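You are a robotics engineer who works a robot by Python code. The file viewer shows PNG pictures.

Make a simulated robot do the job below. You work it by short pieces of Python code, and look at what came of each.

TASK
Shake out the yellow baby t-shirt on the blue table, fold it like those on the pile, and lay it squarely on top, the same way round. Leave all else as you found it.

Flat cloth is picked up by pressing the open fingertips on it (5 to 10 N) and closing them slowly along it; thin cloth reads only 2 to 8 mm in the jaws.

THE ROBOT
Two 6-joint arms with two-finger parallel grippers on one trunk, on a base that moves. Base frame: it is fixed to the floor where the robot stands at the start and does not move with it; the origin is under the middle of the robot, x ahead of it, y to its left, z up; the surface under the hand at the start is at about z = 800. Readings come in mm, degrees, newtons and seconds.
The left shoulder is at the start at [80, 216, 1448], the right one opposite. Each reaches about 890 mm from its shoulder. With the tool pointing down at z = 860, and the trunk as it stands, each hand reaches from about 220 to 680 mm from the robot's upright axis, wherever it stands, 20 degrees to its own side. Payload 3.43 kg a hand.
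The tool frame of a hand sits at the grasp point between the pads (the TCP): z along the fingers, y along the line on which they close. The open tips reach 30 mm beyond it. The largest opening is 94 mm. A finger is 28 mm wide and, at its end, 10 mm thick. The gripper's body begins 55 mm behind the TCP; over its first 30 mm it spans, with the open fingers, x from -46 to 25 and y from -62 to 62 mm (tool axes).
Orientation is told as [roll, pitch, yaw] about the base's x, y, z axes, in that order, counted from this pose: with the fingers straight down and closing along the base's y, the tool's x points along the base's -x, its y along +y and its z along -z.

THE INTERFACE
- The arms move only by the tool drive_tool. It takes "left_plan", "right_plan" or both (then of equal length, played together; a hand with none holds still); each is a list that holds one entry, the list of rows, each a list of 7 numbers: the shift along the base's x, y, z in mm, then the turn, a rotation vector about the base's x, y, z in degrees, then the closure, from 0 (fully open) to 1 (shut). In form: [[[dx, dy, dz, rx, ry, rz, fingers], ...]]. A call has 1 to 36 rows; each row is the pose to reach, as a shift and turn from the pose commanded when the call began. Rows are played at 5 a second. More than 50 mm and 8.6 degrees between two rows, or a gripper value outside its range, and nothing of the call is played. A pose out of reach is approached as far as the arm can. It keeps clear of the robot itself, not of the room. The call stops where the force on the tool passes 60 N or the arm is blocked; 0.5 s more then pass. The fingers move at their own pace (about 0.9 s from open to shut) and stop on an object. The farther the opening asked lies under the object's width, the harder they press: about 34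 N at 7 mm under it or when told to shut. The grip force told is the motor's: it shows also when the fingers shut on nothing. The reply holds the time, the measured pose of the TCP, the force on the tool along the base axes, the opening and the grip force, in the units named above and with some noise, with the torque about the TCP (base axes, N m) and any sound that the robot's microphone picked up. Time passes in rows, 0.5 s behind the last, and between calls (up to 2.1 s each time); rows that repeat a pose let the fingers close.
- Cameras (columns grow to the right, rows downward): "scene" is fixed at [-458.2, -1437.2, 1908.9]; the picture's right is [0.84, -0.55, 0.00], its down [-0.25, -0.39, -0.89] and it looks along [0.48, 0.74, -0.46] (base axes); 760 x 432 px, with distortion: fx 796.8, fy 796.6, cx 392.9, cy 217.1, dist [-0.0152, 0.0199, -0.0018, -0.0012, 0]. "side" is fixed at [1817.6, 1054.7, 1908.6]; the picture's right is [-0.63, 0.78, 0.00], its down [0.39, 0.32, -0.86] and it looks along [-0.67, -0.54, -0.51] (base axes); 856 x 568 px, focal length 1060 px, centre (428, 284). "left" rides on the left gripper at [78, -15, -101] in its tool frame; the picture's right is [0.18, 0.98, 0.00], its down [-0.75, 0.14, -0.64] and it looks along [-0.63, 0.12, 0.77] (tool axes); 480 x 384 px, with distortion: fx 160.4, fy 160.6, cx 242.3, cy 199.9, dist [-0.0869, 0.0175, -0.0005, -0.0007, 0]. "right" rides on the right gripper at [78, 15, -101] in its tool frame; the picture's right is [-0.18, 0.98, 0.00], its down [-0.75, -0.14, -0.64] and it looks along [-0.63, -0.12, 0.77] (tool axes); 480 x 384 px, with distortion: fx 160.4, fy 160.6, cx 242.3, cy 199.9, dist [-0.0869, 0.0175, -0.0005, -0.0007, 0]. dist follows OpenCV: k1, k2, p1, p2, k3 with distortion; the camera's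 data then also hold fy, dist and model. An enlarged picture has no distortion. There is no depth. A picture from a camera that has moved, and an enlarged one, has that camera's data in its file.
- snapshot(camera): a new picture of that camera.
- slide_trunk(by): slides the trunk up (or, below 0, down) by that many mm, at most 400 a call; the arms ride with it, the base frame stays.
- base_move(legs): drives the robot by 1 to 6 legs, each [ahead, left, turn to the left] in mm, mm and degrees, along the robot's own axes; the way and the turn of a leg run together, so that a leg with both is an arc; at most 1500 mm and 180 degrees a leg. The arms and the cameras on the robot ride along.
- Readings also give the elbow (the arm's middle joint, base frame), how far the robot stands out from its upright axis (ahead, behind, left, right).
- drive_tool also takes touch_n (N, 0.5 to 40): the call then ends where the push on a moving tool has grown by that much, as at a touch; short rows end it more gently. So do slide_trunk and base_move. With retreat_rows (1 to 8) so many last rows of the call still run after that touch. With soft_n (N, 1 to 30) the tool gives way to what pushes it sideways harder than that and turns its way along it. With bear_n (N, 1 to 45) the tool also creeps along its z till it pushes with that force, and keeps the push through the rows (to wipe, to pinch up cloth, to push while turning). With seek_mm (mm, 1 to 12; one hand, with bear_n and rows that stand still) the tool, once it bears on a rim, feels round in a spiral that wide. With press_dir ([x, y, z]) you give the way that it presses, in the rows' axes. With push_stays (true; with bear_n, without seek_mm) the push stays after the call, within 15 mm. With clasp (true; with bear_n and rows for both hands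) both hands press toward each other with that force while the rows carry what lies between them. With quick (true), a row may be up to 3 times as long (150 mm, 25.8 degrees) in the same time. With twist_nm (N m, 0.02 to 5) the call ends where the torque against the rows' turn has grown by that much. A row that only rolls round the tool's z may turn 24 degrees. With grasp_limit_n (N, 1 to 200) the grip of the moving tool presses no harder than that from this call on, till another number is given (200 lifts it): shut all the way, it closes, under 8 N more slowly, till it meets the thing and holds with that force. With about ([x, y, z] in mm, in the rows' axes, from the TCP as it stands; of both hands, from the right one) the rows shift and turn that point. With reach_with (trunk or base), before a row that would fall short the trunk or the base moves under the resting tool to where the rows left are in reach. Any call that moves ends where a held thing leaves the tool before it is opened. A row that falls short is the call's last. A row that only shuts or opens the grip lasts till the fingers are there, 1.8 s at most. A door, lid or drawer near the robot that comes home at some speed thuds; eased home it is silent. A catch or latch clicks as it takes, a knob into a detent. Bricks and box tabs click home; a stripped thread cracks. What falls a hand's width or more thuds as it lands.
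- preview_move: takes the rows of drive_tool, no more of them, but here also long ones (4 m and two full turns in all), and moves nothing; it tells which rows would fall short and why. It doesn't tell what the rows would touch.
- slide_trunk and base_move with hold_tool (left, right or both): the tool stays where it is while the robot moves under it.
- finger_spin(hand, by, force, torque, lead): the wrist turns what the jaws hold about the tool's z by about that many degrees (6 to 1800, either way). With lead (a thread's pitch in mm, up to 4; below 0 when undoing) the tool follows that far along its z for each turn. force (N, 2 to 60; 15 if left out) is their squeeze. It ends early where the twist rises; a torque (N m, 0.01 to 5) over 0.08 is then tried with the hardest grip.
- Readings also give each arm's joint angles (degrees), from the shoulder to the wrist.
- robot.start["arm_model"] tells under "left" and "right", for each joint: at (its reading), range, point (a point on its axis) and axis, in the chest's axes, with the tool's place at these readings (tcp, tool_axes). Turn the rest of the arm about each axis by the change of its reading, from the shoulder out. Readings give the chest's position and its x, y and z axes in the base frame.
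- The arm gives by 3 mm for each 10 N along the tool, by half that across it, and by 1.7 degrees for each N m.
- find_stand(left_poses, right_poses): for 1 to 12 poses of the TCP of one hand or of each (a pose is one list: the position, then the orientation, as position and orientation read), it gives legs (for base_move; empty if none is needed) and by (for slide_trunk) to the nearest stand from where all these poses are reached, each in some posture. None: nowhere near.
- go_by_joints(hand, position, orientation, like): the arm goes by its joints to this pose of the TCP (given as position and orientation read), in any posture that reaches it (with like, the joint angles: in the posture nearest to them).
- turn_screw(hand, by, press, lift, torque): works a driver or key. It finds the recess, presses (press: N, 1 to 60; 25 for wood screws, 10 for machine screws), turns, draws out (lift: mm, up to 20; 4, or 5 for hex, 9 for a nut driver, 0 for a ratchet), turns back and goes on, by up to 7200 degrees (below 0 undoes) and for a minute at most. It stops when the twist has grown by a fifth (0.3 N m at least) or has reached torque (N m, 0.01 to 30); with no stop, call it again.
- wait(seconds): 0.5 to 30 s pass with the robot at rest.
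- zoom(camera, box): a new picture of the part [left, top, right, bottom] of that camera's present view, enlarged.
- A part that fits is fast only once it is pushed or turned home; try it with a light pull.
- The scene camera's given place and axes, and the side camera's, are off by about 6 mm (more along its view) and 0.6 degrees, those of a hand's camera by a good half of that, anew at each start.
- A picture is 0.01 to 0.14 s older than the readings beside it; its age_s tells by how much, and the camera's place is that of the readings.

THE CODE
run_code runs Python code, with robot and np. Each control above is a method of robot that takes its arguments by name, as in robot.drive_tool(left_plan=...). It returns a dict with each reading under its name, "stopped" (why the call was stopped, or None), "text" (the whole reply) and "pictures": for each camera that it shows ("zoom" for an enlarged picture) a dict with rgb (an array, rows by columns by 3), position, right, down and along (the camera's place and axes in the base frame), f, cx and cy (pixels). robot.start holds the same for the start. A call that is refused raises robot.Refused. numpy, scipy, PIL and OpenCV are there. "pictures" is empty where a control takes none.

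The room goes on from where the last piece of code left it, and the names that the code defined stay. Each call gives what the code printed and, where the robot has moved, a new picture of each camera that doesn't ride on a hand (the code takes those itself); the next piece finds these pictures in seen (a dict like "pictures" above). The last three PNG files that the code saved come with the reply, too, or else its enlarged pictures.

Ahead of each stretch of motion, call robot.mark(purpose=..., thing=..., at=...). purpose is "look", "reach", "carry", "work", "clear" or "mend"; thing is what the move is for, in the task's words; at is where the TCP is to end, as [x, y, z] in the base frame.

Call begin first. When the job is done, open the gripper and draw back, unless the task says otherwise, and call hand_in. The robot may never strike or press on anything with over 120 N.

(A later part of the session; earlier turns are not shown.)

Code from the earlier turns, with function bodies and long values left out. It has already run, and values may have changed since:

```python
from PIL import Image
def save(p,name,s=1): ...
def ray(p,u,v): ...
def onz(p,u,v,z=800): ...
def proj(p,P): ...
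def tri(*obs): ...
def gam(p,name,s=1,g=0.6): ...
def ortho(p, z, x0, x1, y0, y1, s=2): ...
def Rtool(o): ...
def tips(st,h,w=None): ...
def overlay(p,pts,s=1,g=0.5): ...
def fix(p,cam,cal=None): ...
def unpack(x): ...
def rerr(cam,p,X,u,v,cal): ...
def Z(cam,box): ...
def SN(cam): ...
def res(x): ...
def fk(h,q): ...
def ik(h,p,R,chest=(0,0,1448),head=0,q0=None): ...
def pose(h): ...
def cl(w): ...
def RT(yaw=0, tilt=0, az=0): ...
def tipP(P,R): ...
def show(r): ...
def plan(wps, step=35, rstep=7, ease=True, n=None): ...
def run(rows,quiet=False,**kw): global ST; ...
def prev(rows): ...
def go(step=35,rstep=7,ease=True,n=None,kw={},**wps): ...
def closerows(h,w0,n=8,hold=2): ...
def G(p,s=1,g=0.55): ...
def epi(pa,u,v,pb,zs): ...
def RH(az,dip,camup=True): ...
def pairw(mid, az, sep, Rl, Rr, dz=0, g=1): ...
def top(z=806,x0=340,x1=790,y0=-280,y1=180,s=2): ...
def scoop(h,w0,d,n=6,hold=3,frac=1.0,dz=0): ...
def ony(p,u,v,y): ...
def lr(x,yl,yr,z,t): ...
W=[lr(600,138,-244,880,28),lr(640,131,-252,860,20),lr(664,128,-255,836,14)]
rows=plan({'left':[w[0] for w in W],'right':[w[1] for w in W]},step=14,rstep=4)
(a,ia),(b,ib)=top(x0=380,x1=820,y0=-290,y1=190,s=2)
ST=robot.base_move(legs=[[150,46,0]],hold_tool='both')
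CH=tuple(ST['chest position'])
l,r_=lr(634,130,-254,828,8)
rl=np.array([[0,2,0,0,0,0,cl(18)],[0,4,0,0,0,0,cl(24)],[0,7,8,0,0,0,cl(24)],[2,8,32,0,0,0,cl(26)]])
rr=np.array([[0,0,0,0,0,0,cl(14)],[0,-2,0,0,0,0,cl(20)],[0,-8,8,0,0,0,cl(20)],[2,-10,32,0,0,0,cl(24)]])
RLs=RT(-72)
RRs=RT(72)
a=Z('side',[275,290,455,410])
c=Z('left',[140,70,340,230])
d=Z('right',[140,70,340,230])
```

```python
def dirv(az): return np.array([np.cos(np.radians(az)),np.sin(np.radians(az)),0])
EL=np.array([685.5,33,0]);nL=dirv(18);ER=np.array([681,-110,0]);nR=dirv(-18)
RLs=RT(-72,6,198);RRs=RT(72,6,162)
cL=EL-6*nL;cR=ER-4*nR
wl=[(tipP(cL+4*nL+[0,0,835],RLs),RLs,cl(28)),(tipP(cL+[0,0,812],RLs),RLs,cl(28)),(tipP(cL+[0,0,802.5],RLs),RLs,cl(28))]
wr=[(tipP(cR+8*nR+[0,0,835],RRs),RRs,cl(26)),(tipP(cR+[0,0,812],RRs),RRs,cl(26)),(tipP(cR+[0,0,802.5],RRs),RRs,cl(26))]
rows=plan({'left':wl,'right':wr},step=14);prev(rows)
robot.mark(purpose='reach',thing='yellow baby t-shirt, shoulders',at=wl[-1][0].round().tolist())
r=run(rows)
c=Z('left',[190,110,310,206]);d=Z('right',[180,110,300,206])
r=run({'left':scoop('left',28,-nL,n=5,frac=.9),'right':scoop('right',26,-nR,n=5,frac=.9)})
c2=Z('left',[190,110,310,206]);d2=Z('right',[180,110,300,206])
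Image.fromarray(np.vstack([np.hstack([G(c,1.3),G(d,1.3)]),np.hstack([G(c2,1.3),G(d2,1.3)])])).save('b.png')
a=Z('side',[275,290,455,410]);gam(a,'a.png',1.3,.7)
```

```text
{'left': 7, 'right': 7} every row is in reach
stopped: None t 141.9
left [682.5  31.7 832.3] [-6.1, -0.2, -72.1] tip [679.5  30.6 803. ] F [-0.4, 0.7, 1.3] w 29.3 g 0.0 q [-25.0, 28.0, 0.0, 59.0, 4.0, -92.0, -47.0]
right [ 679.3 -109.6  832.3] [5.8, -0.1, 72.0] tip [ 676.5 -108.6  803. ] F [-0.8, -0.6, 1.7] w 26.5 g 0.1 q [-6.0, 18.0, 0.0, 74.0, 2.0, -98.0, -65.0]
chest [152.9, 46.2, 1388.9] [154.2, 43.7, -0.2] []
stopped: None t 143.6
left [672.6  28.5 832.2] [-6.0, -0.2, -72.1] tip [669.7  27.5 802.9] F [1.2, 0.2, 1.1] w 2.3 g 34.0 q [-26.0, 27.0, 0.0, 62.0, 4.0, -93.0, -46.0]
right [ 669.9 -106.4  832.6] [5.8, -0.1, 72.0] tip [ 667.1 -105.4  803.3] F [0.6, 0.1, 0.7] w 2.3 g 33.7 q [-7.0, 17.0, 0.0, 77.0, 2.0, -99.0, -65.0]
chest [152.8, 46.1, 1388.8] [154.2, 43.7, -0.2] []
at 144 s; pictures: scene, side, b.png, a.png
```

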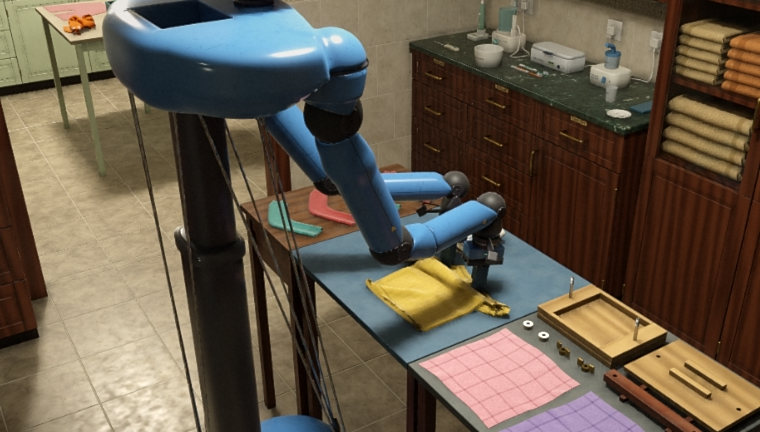

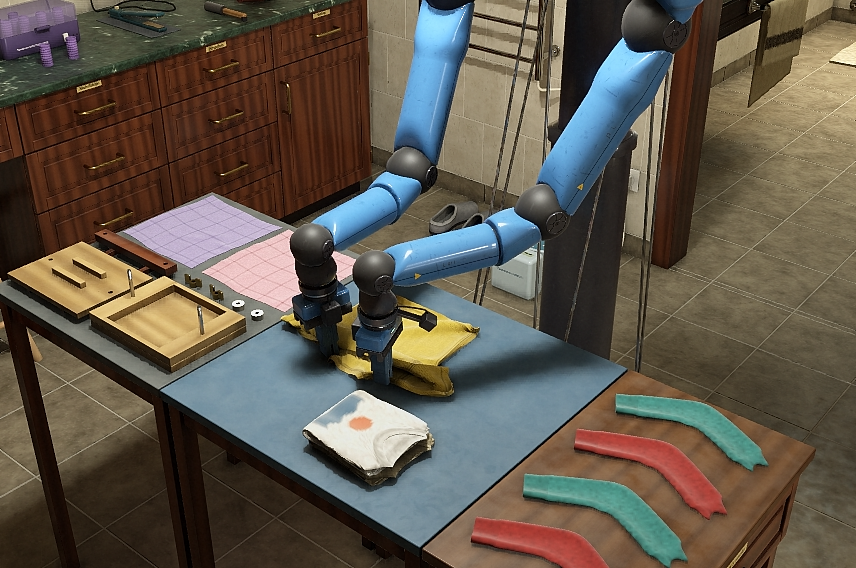

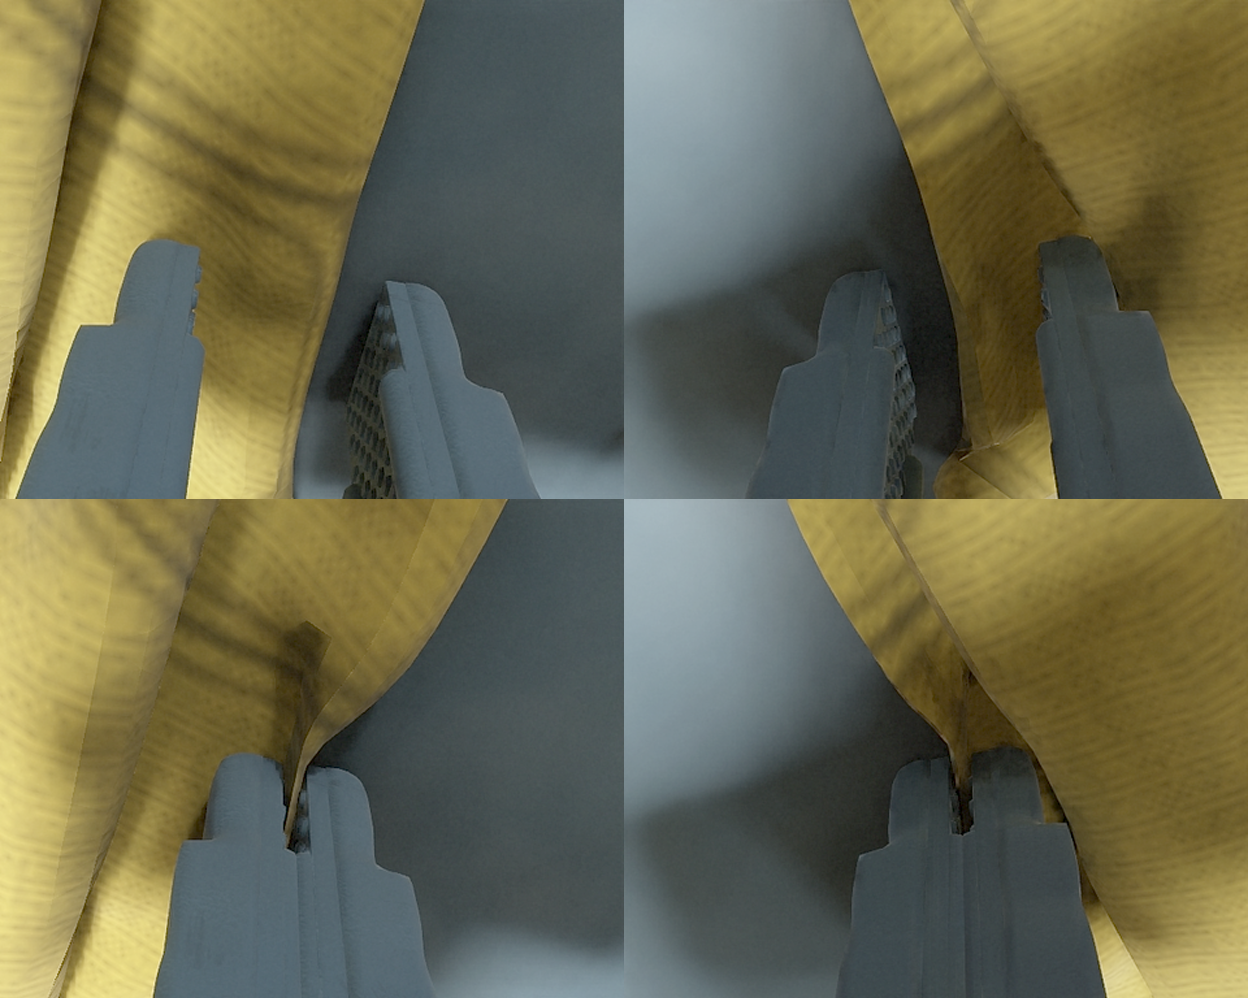

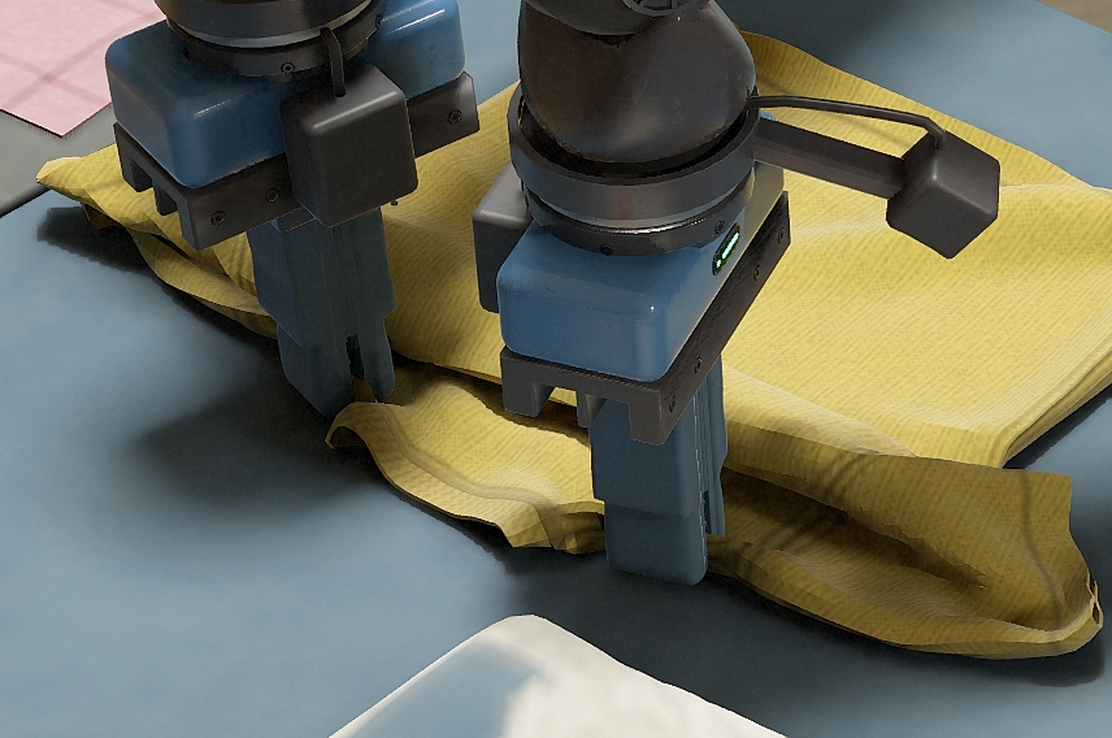

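```python
def sh(x,yl,yr,z,yaw,t=0):
    A=RT(-yaw,t,0);B=RT(yaw,t,0);return (tipP([x,yl,z],A),A,1),(tipP([x-2,yr,z],B),B,1)
W=[sh(682,27,-112,830,74,-3),sh(708,20,-126,875,78),sh(730,15,-134,870,80,3),sh(742,13,-137,835,80,3),sh(746,13,-137,812,80,2)]
for l,r_ in W[-2:]: print(ik('left',*l[:2],chest=CH))
rows=plan({'left':[w[0] for w in W],'right':[w[1] for w in W]},step=14,rstep=4);prev(rows)
robot.mark(purpose='work',thing='yellow baby t-shirt, pull flat by the shoulders',at=W[-1][0][0].round().tolist())
r=run(rows)
(a,ia),(b,ib)=top(x0=400,x1=820,y0=-290,y1=190,s=2)
gam(a,'a.png',1.3,.8);gam(b,'b.png',1.5,.7);Image.fromarray(ia).save('c.png')
```

```text
(array([-27.,  35.,   0.,  53.,  -1., -86., -53.]), 0.0, array([ 447.,  154., 1115.]))
(array([-26.,  38.,   0.,  43.,  -1., -80., -54.]), 0.0, array([ 460.,  149., 1128.]))
{'left': 13, 'right': 13} every row is in reach
stopped: None t 146.7
left [744.5  13.3 841.1] [2.0, -0.2, -79.7] tip [745.5  13.4 811.6] F [0.3, -1.8, 0.8] w 2.3 g 34.5 q [-26.0, 38.0, 0.0, 44.0, -1.0, -80.0, -53.0]
right [ 742.8 -137.5  840.7] [-2.1, -0.4, 79.9] tip [ 743.9 -137.5  811.2] F [0.8, -0.6, 1.3] w 2.3 g 34.3 q [-4.0, 25.0, 0.0, 67.0, -0.0, -89.0, -76.0]
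chest [153.0, 46.0, 1388.8] [154.2, 43.7, -0.2] []
at 147 s; pictures: scene, side, a.png, b.png, c.png
```

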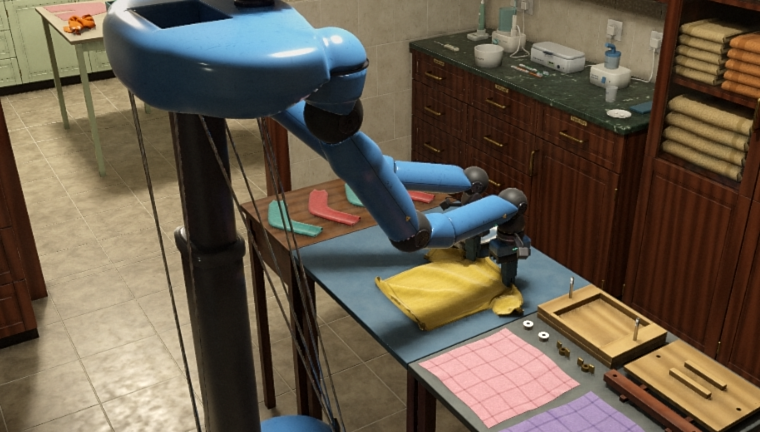

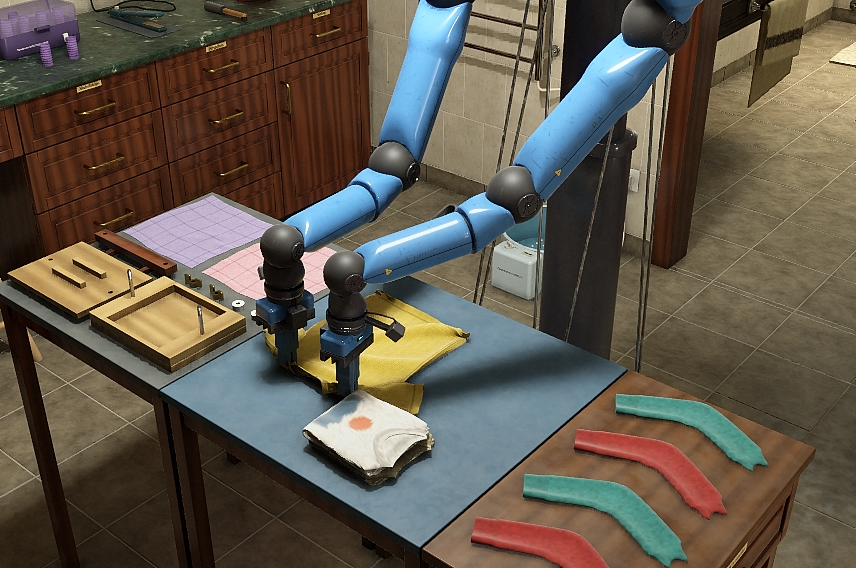

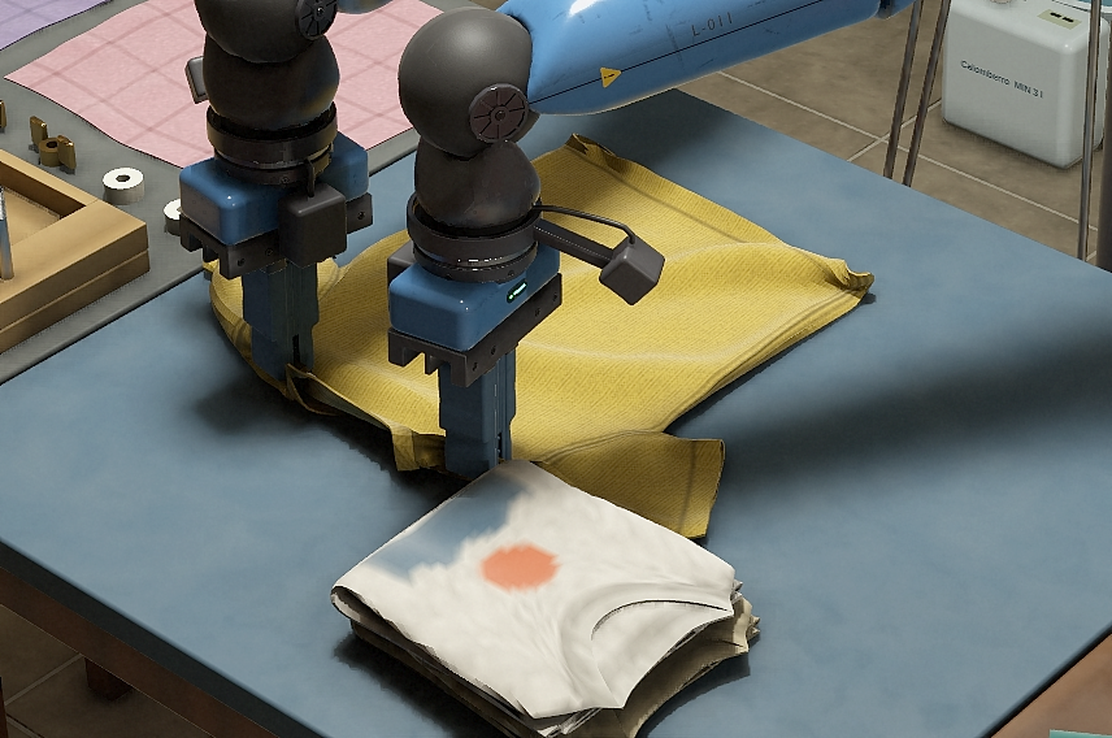

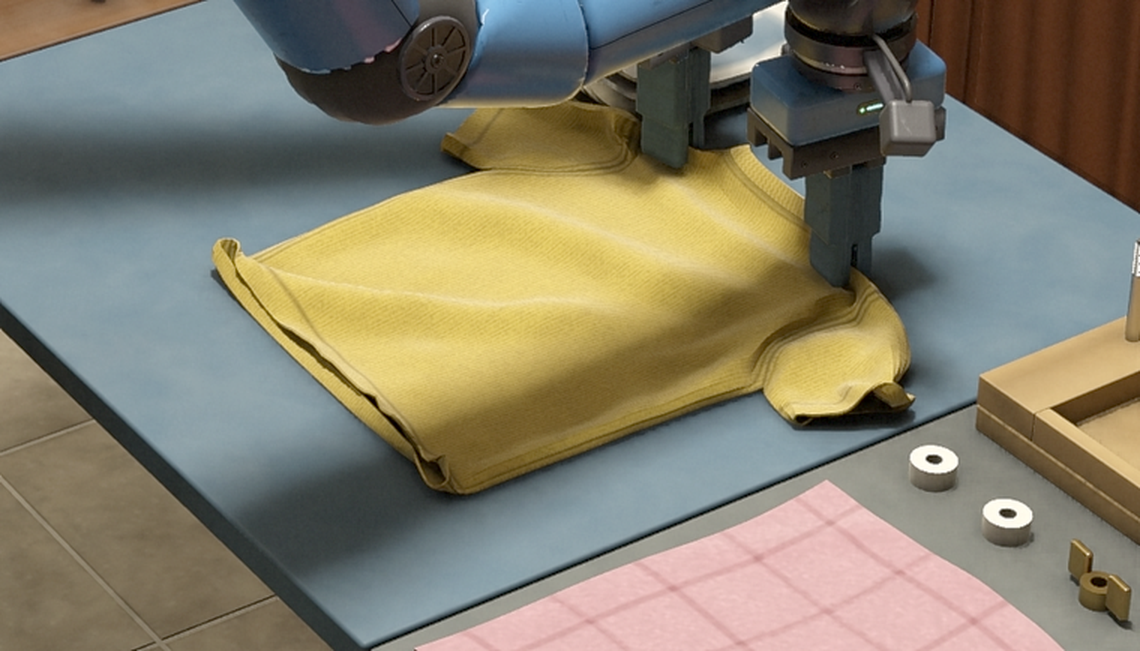

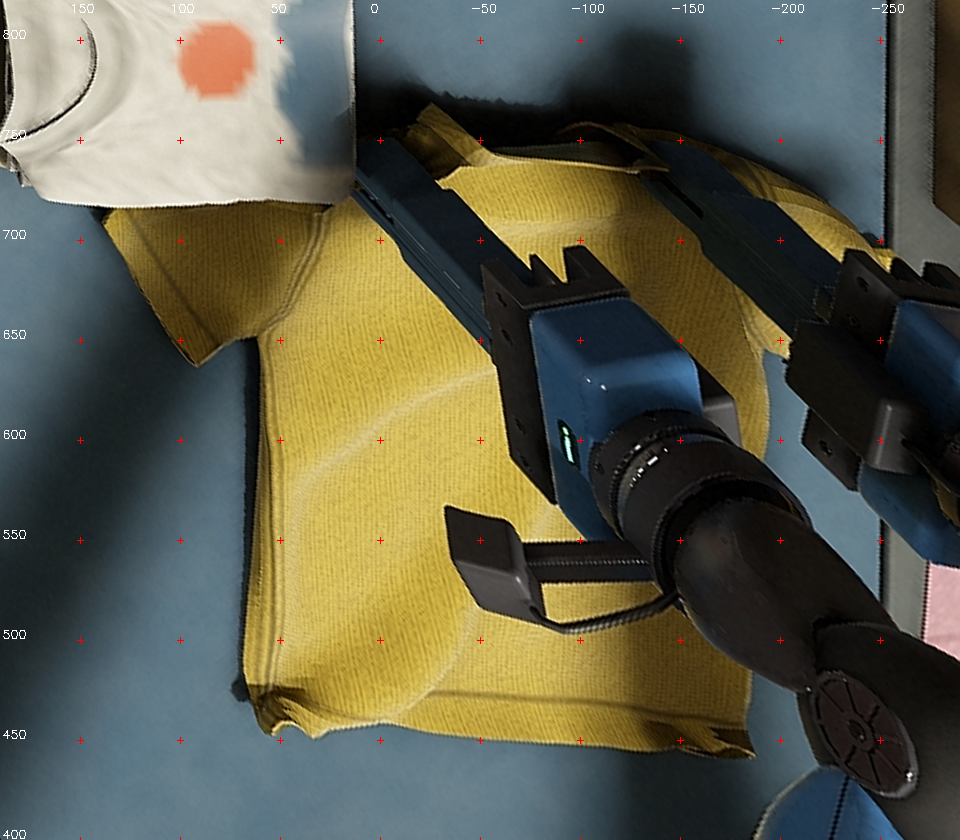

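```python
Pl,Al=pose('left');Pr,Ar=pose('right')
A=RT(-82,6,0);B=RT(82,6,0)
robot.mark(purpose='clear',thing='yellow baby t-shirt, shoulders',at=[772,8,880])
run({'left':np.array([[0,0,0,0,0,0,cl(14)],[2,-1,-1,0,0,0,cl(16)]]),'right':np.array([[0,0,0,0,0,0,cl(14)],[2,0,-1,0,0,0,cl(16)]])},quiet=True)
wl=[(tipP([760,10,808],A),A,cl(16)),(tipP([776,8,809],A),A,cl(16)),(tipP([778,8,850],A),A,cl(18))]
wr=[(tipP([758,-138,808],B),B,cl(16)),(tipP([774,-139,809],B),B,cl(16)),(tipP([776,-140,850],B),B,cl(18))]
rows=plan({'left':wl,'right':wr},step=12);prev(rows)
r=run(rows,quiet=True)
A=RT(20,4,-60);B=RT(0,22,35)
wl=[(tipP([750,60,895],RT(-40,5,0)),RT(-40,5,0),cl(26)),(tipP([685,122,870],A),A,cl(32))]
wr=[(tipP([640,-125,890],RT(50,12,0)),RT(50,12,0),cl(26)),(tipP([478,45,865],B),B,cl(30))]
rows=plan({'left':wl,'right':wr},step=35);prev(rows)
robot.mark(purpose='reach',thing='yellow baby t-shirt, left cuff and hem corner',at=wl[-1][0].round().tolist())
r=run(rows)
(a,ia),(b,ib)=top(x0=400,x1=820,y0=-290,y1=190,s=2)
gam(a,'a.png',1.3,.8);gam(b,'b.png',1.5,.7);Image.fromarray(np.hstack([ia,ib])).save('c.png')
```

```text
{'left': 7, 'right': 7} every row is in reach
{'left': 16, 'right': 16} every row is in reach
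stopped: None t 153.5
left [685.1 123.1 899.5] [-4.0, -1.0, 19.7] tip [686.3 121.3 870.1] F [-0.6, -1.4, -0.2] w 31.3 g 0.0 q [-16.0, 18.0, 0.0, 88.0, 3.0, -102.0, 36.0]
right [469.1  38.5 892. ] [13.1, -18.0, -2.4] tip [478.3  44.8 864.7] F [0.1, 1.3, 0.8] w 29.3 g 0.1 q [-44.0, -18.0, 0.0, 124.0, -3.0, -84.0, 44.0]
chest [153.0, 45.9, 1388.8] [154.2, 43.7, -0.2] []
at 154 s; pictures: scene, side, a.png, b.png, c.png
```

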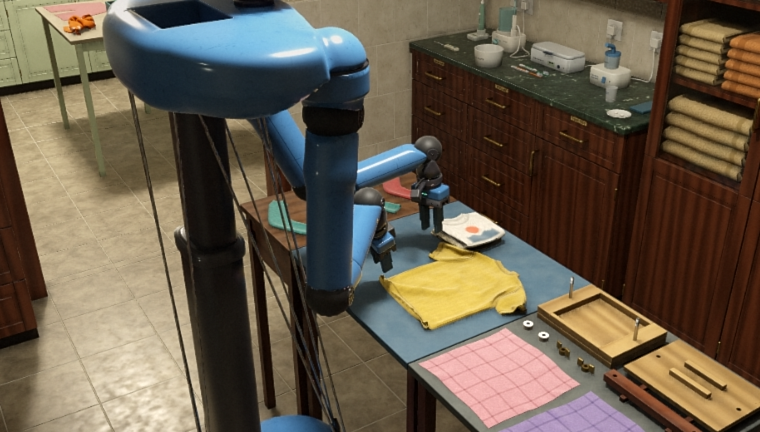

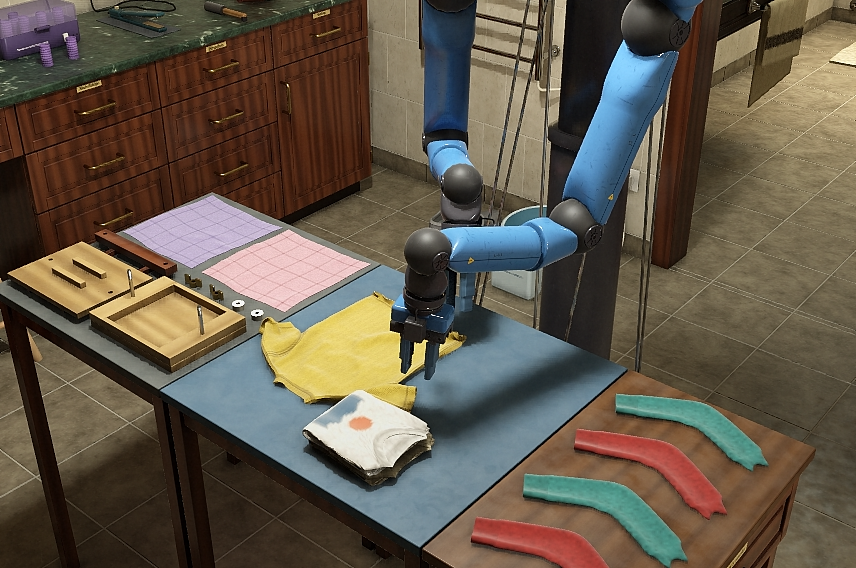

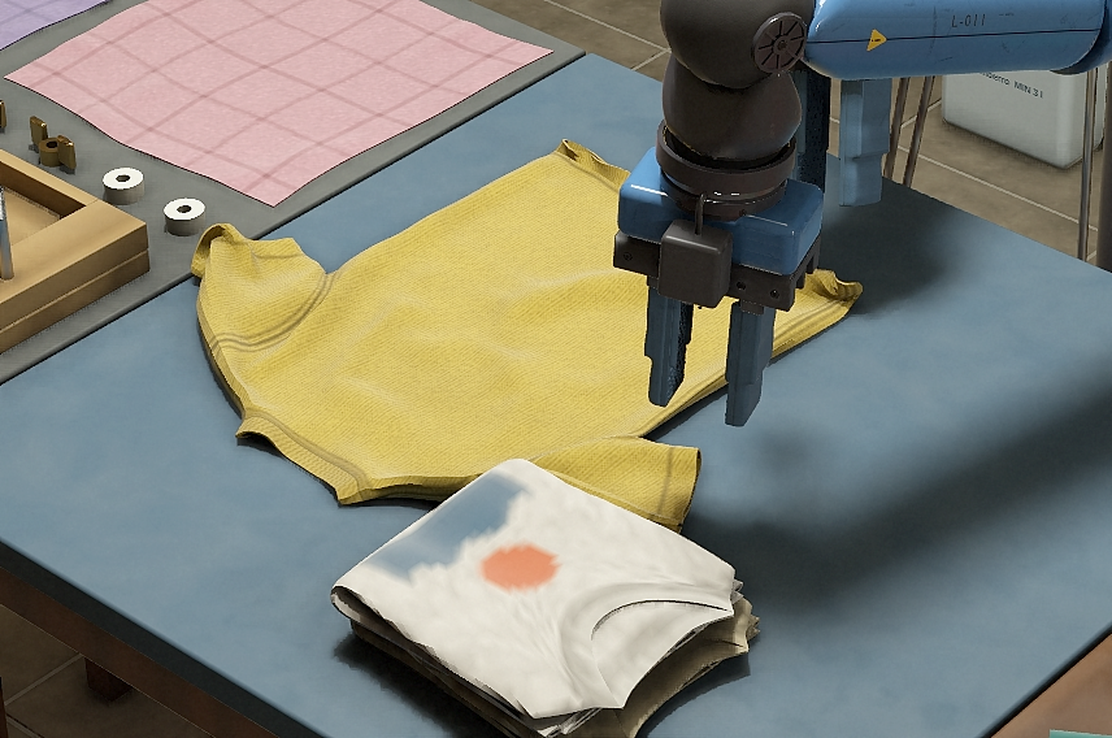

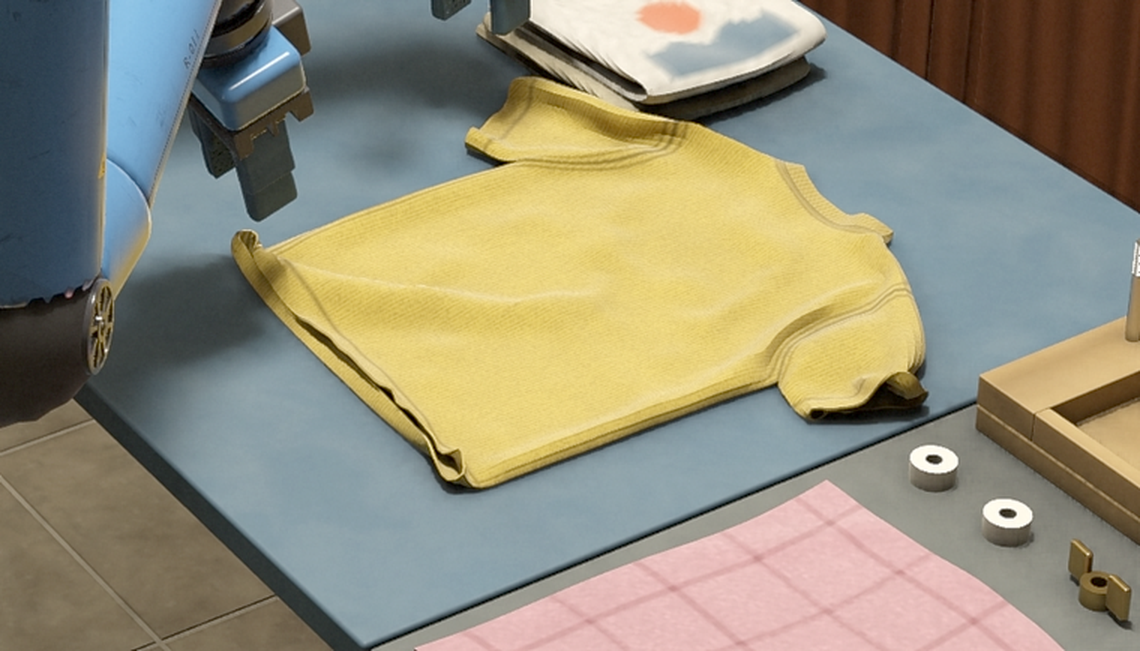

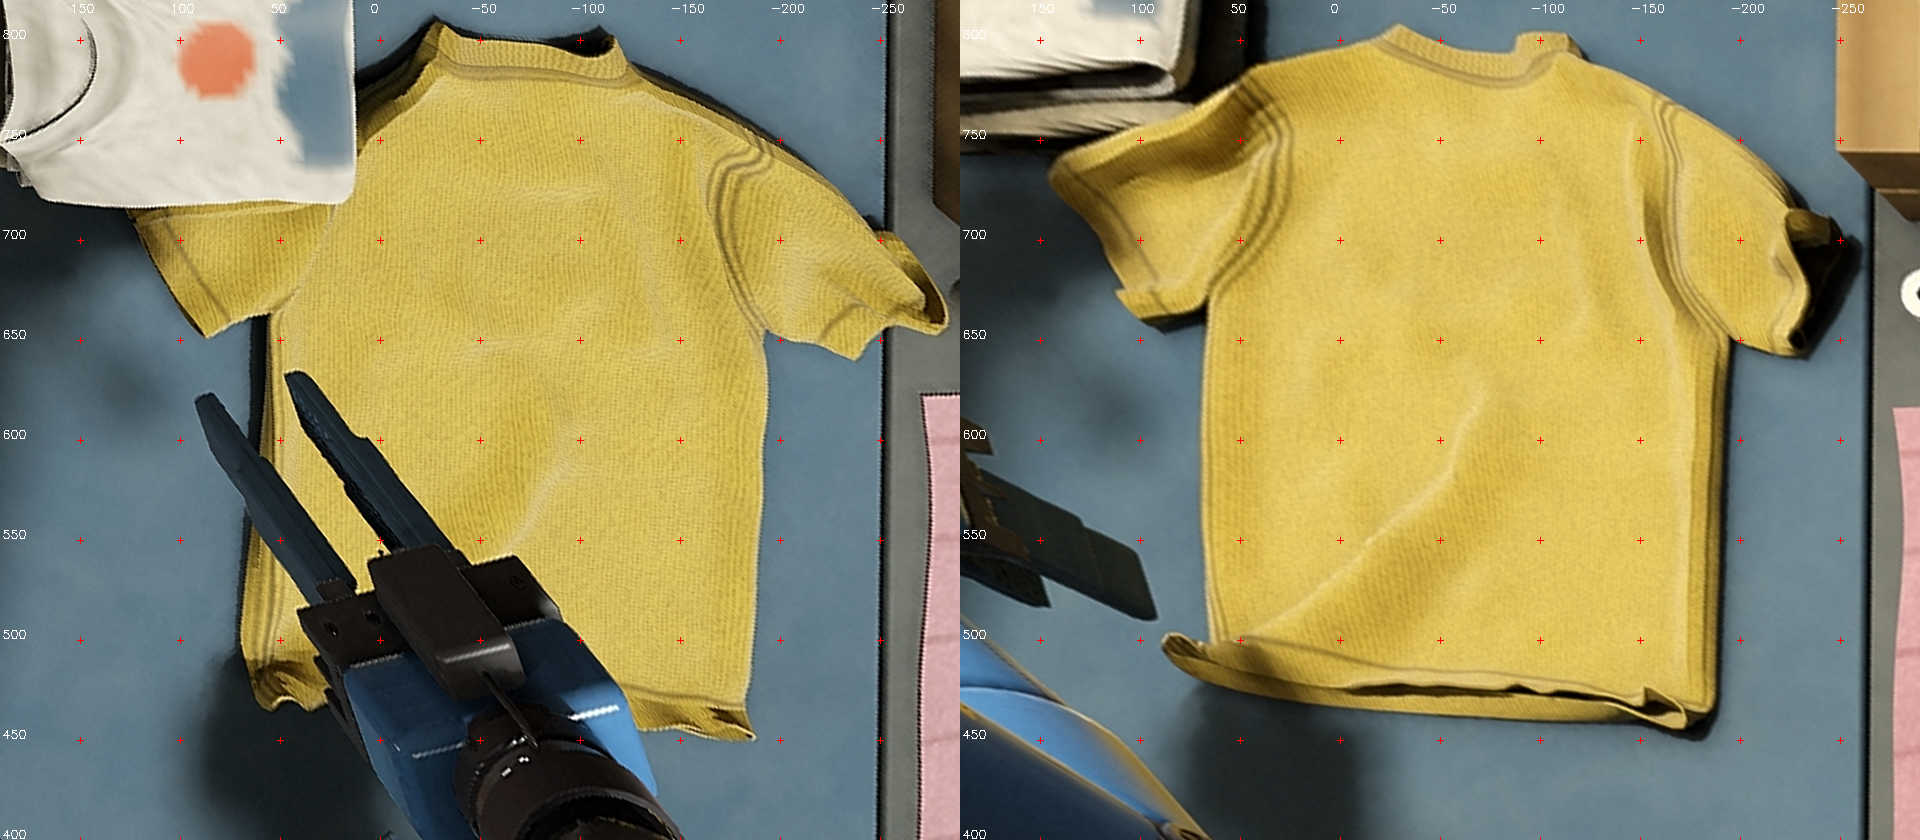

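```python
c=Z('left',[140,60,340,220]);d=Z('right',[140,60,360,236])
Image.fromarray(np.hstack([G(c,1.6,.7),G(d,1.6,.7)])).save('a.png')
Image.fromarray(np.hstack([ortho(c,808,620,780,20,180,4.5),ortho(d,806,430,590,-30,130,4.5)])).save('b.png')
e=Z('scene',[370,235,480,300]);gam(e,'c.png',1.6,.7)
```

```text
at 154 s; pictures: a.png, b.png, c.png
```

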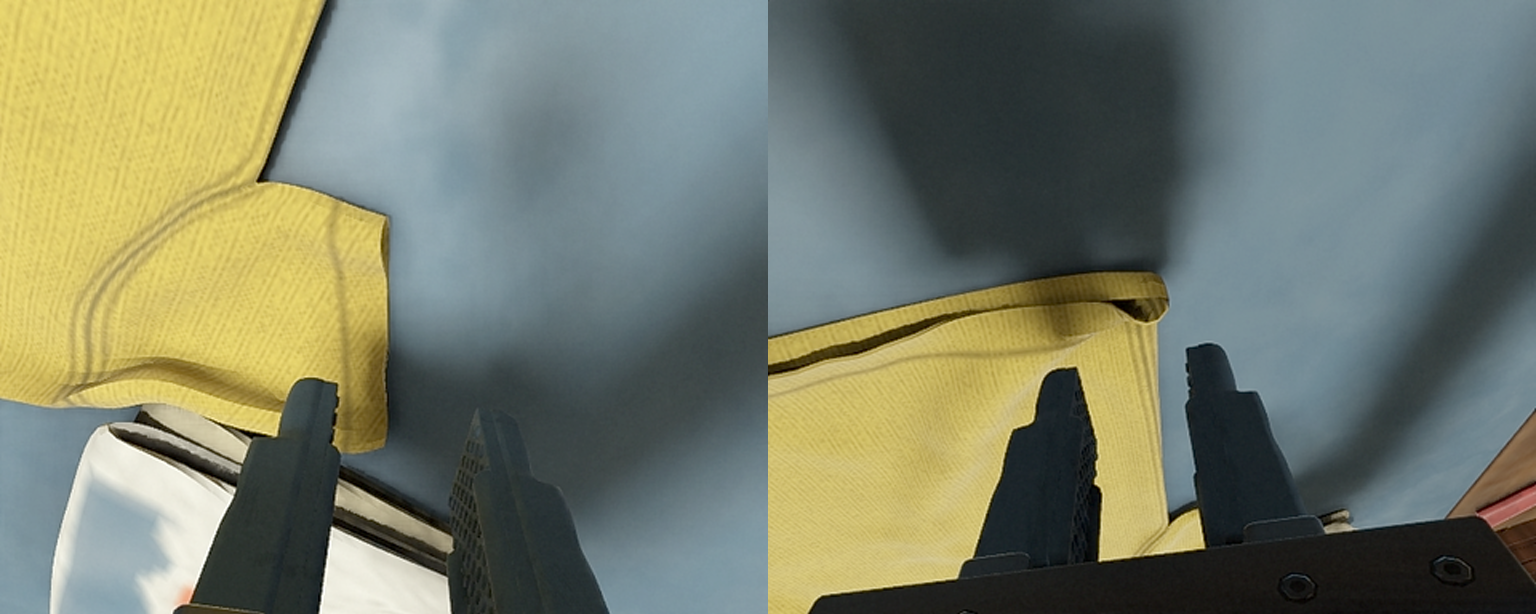

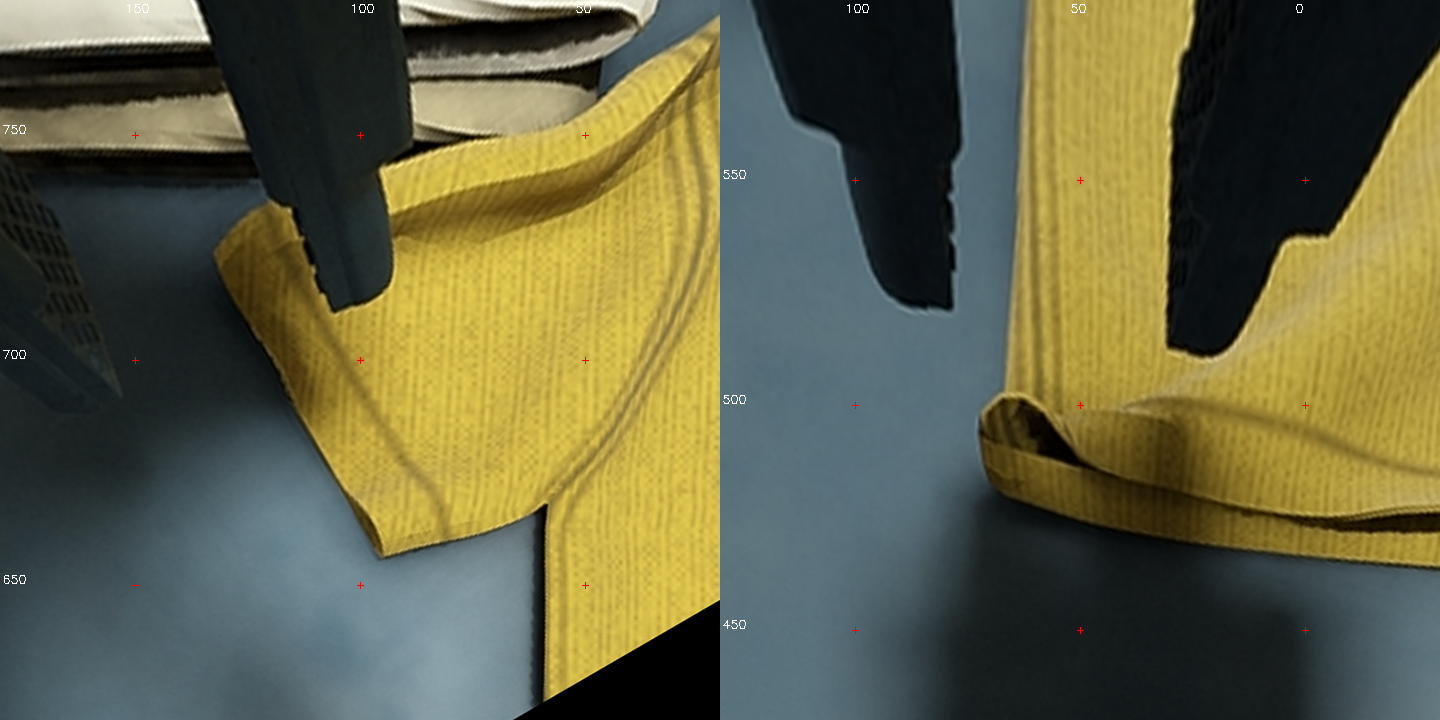

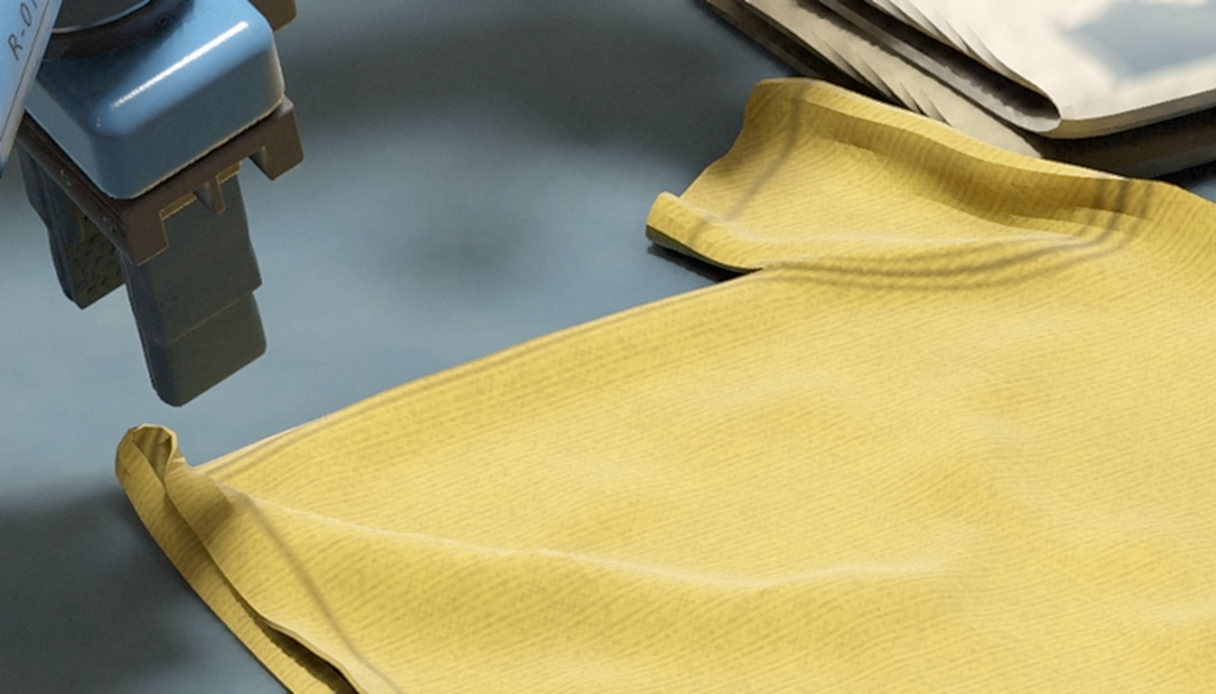

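```python
EL=np.array([696,117.5,0]);nL=dirv(119.6);ER=np.array([501,66,0]);nR=dirv(88)
A=RT(29.6,5,299.6);B=RT(-2,4,268)
cL=EL-6*nL;cR=ER-6*nR
wl=[(tipP(cL+2*nL+[0,0,835],A),A,cl(29)),(tipP(cL+[0,0,812],A),A,cl(29)),(tipP(cL+[0,0,802.5],A),A,cl(29))]
wr=[(tipP(cR+[12,0,835],B),B,cl(29)),(tipP(cR+[8,0,810],B),B,cl(29)),(tipP(cR+[0,0,802.7],B),B,cl(29))]
rows=plan({'left':wl,'right':wr},step=14);prev(rows)
def mirror(P,F0,fd):
    q=P-F0;q[2]=0;al=q@fd;return F0+al*fd, q-al*fd
def foldpath(P0,F0,fd,yaw0,yaw1,lean,zend,k=0.88,N=8,extra=0):
    foot,perp=mirror(np.array(P0,float),np.array(F0,float),fd);d=np.linalg.norm(perp);out=[]
    for i in range(1,N+1):
        s=i/N;th=np.pi*s
        P=foot+perp*np.cos(th)-perp/d*extra*s;P[2]=P0[2]+(zend-P0[2])*s+k*d*np.sin(th)
        t,az=lean(s);R=RT(yaw0+(yaw1-yaw0)*s,t,az);out.append((tipP(P,R),R,1))
    return out
fd=dirv(-2.8);FL=np.array([470,17,0.])
fl=foldpath(EL-17*nL+[0,0,803],FL,fd,29.6,-35,lambda s:(5+2*s,-60+60*s),811)
fr=foldpath(ER-17*nR+[0,0,803],FL,fd,-2,-4,lambda s:(-4+19*s,88),811,k=1.0)
print([ (w[0]+29.5*w[1][:,2]).round().tolist() for w in fl],[ (w[0]+29.5*w[1][:,2]).round().tolist() for w in fr])
prev(plan({'left':wl+fl,'right':wr+fr},step=30))
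```

```text
{'left': 8, 'right': 8} every row is in reach
[[704.0, 95.0, 837.0], [703.0, 74.0, 865.0], [701.0, 43.0, 885.0], [700.0, 6.0, 892.0], [698.0, -31.0, 887.0], [696.0, -63.0, 869.0], [695.0, -84.0, 843.0], [695.0, -91.0, 811.0]] [[500.0, 46.0, 817.0], [500.0, 39.0, 829.0], [499.0, 28.0, 837.0], [499.0, 16.0, 840.0], [498.0, 3.0, 839.0], [498.0, -8.0, 833.0], [497.0, -15.0, 823.0], [497.0, -18.0, 811.0]]
{'left': 16, 'right': 16} every row is in reach
at 154 s; pictures: scene, side
```

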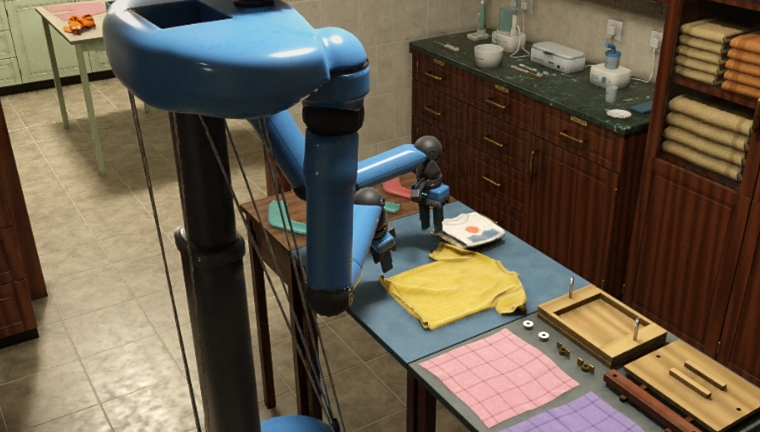

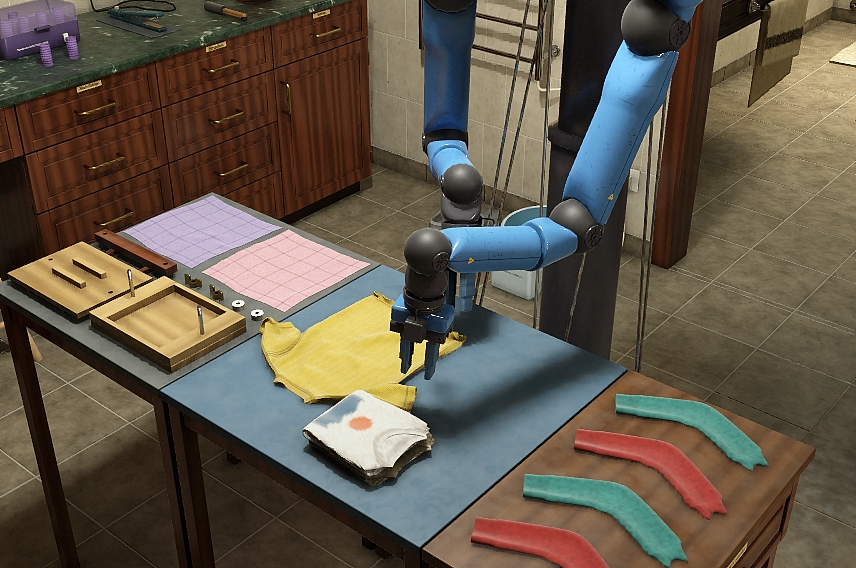

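```python
robot.mark(purpose='reach',thing='yellow baby t-shirt, left cuff and hem corner',at=wl[-1][0].round().tolist())
r=run(rows)
c=Z('left',[190,110,310,206]);d=Z('right',[180,110,300,206])
r=run({'left':scoop('left',29,-nL,n=5,frac=.9),'right':scoop('right',29,-nR,n=5,frac=.9)})
c2=Z('left',[190,110,310,206]);d2=Z('right',[180,110,300,206])
Image.fromarray(np.vstack([np.hstack([G(c,1.3),G(d,1.3)]),np.hstack([G(c2,1.3),G(d2,1.3)])])).save('b.png')
e=Z('scene',[370,235,480,300]);gam(e,'c.png',1.6,.7)
```

```text
stopped: None t 155.4
left [697.3 114.6 831.8] [-4.9, 0.3, 30.0] tip [698.4 112.3 802.4] F [0.0, -0.5, 2.4] w 28.4 g 0.4 q [-16.0, 20.0, 0.0, 73.0, 4.0, -89.0, 46.0]
right [501.2  62.  832. ] [-4.2, 0.1, -1.6] tip [501.1  59.8 802.6] F [0.5, 0.4, 1.0] w 29.3 g 0.2 q [-42.0, 1.0, 0.0, 97.0, -3.0, -101.0, 44.0]
chest [152.8, 46.2, 1388.8] [154.2, 43.7, -0.2] []
stopped: None t 157.3
left [702.1 105.3 832.5] [-4.9, 0.2, 29.6] tip [703.3 103.1 803.1] F [-1.2, 0.9, 2.9] w 2.5 g 34.2 q [-17.0, 21.0, 0.0, 71.0, 3.0, -88.0, 47.0]
right [500.3  50.5 832.8] [-4.2, 0.1, -2.0] tip [500.2  48.3 803.4] F [-0.1, 1.9, 1.0] w 2.3 g 34.1 q [-41.0, 0.0, 0.0, 99.0, -3.0, -102.0, 43.0]
chest [152.4, 46.3, 1388.8] [154.2, 43.7, -0.2] []
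at 157 s; pictures: scene, side, b.png, c.png
```

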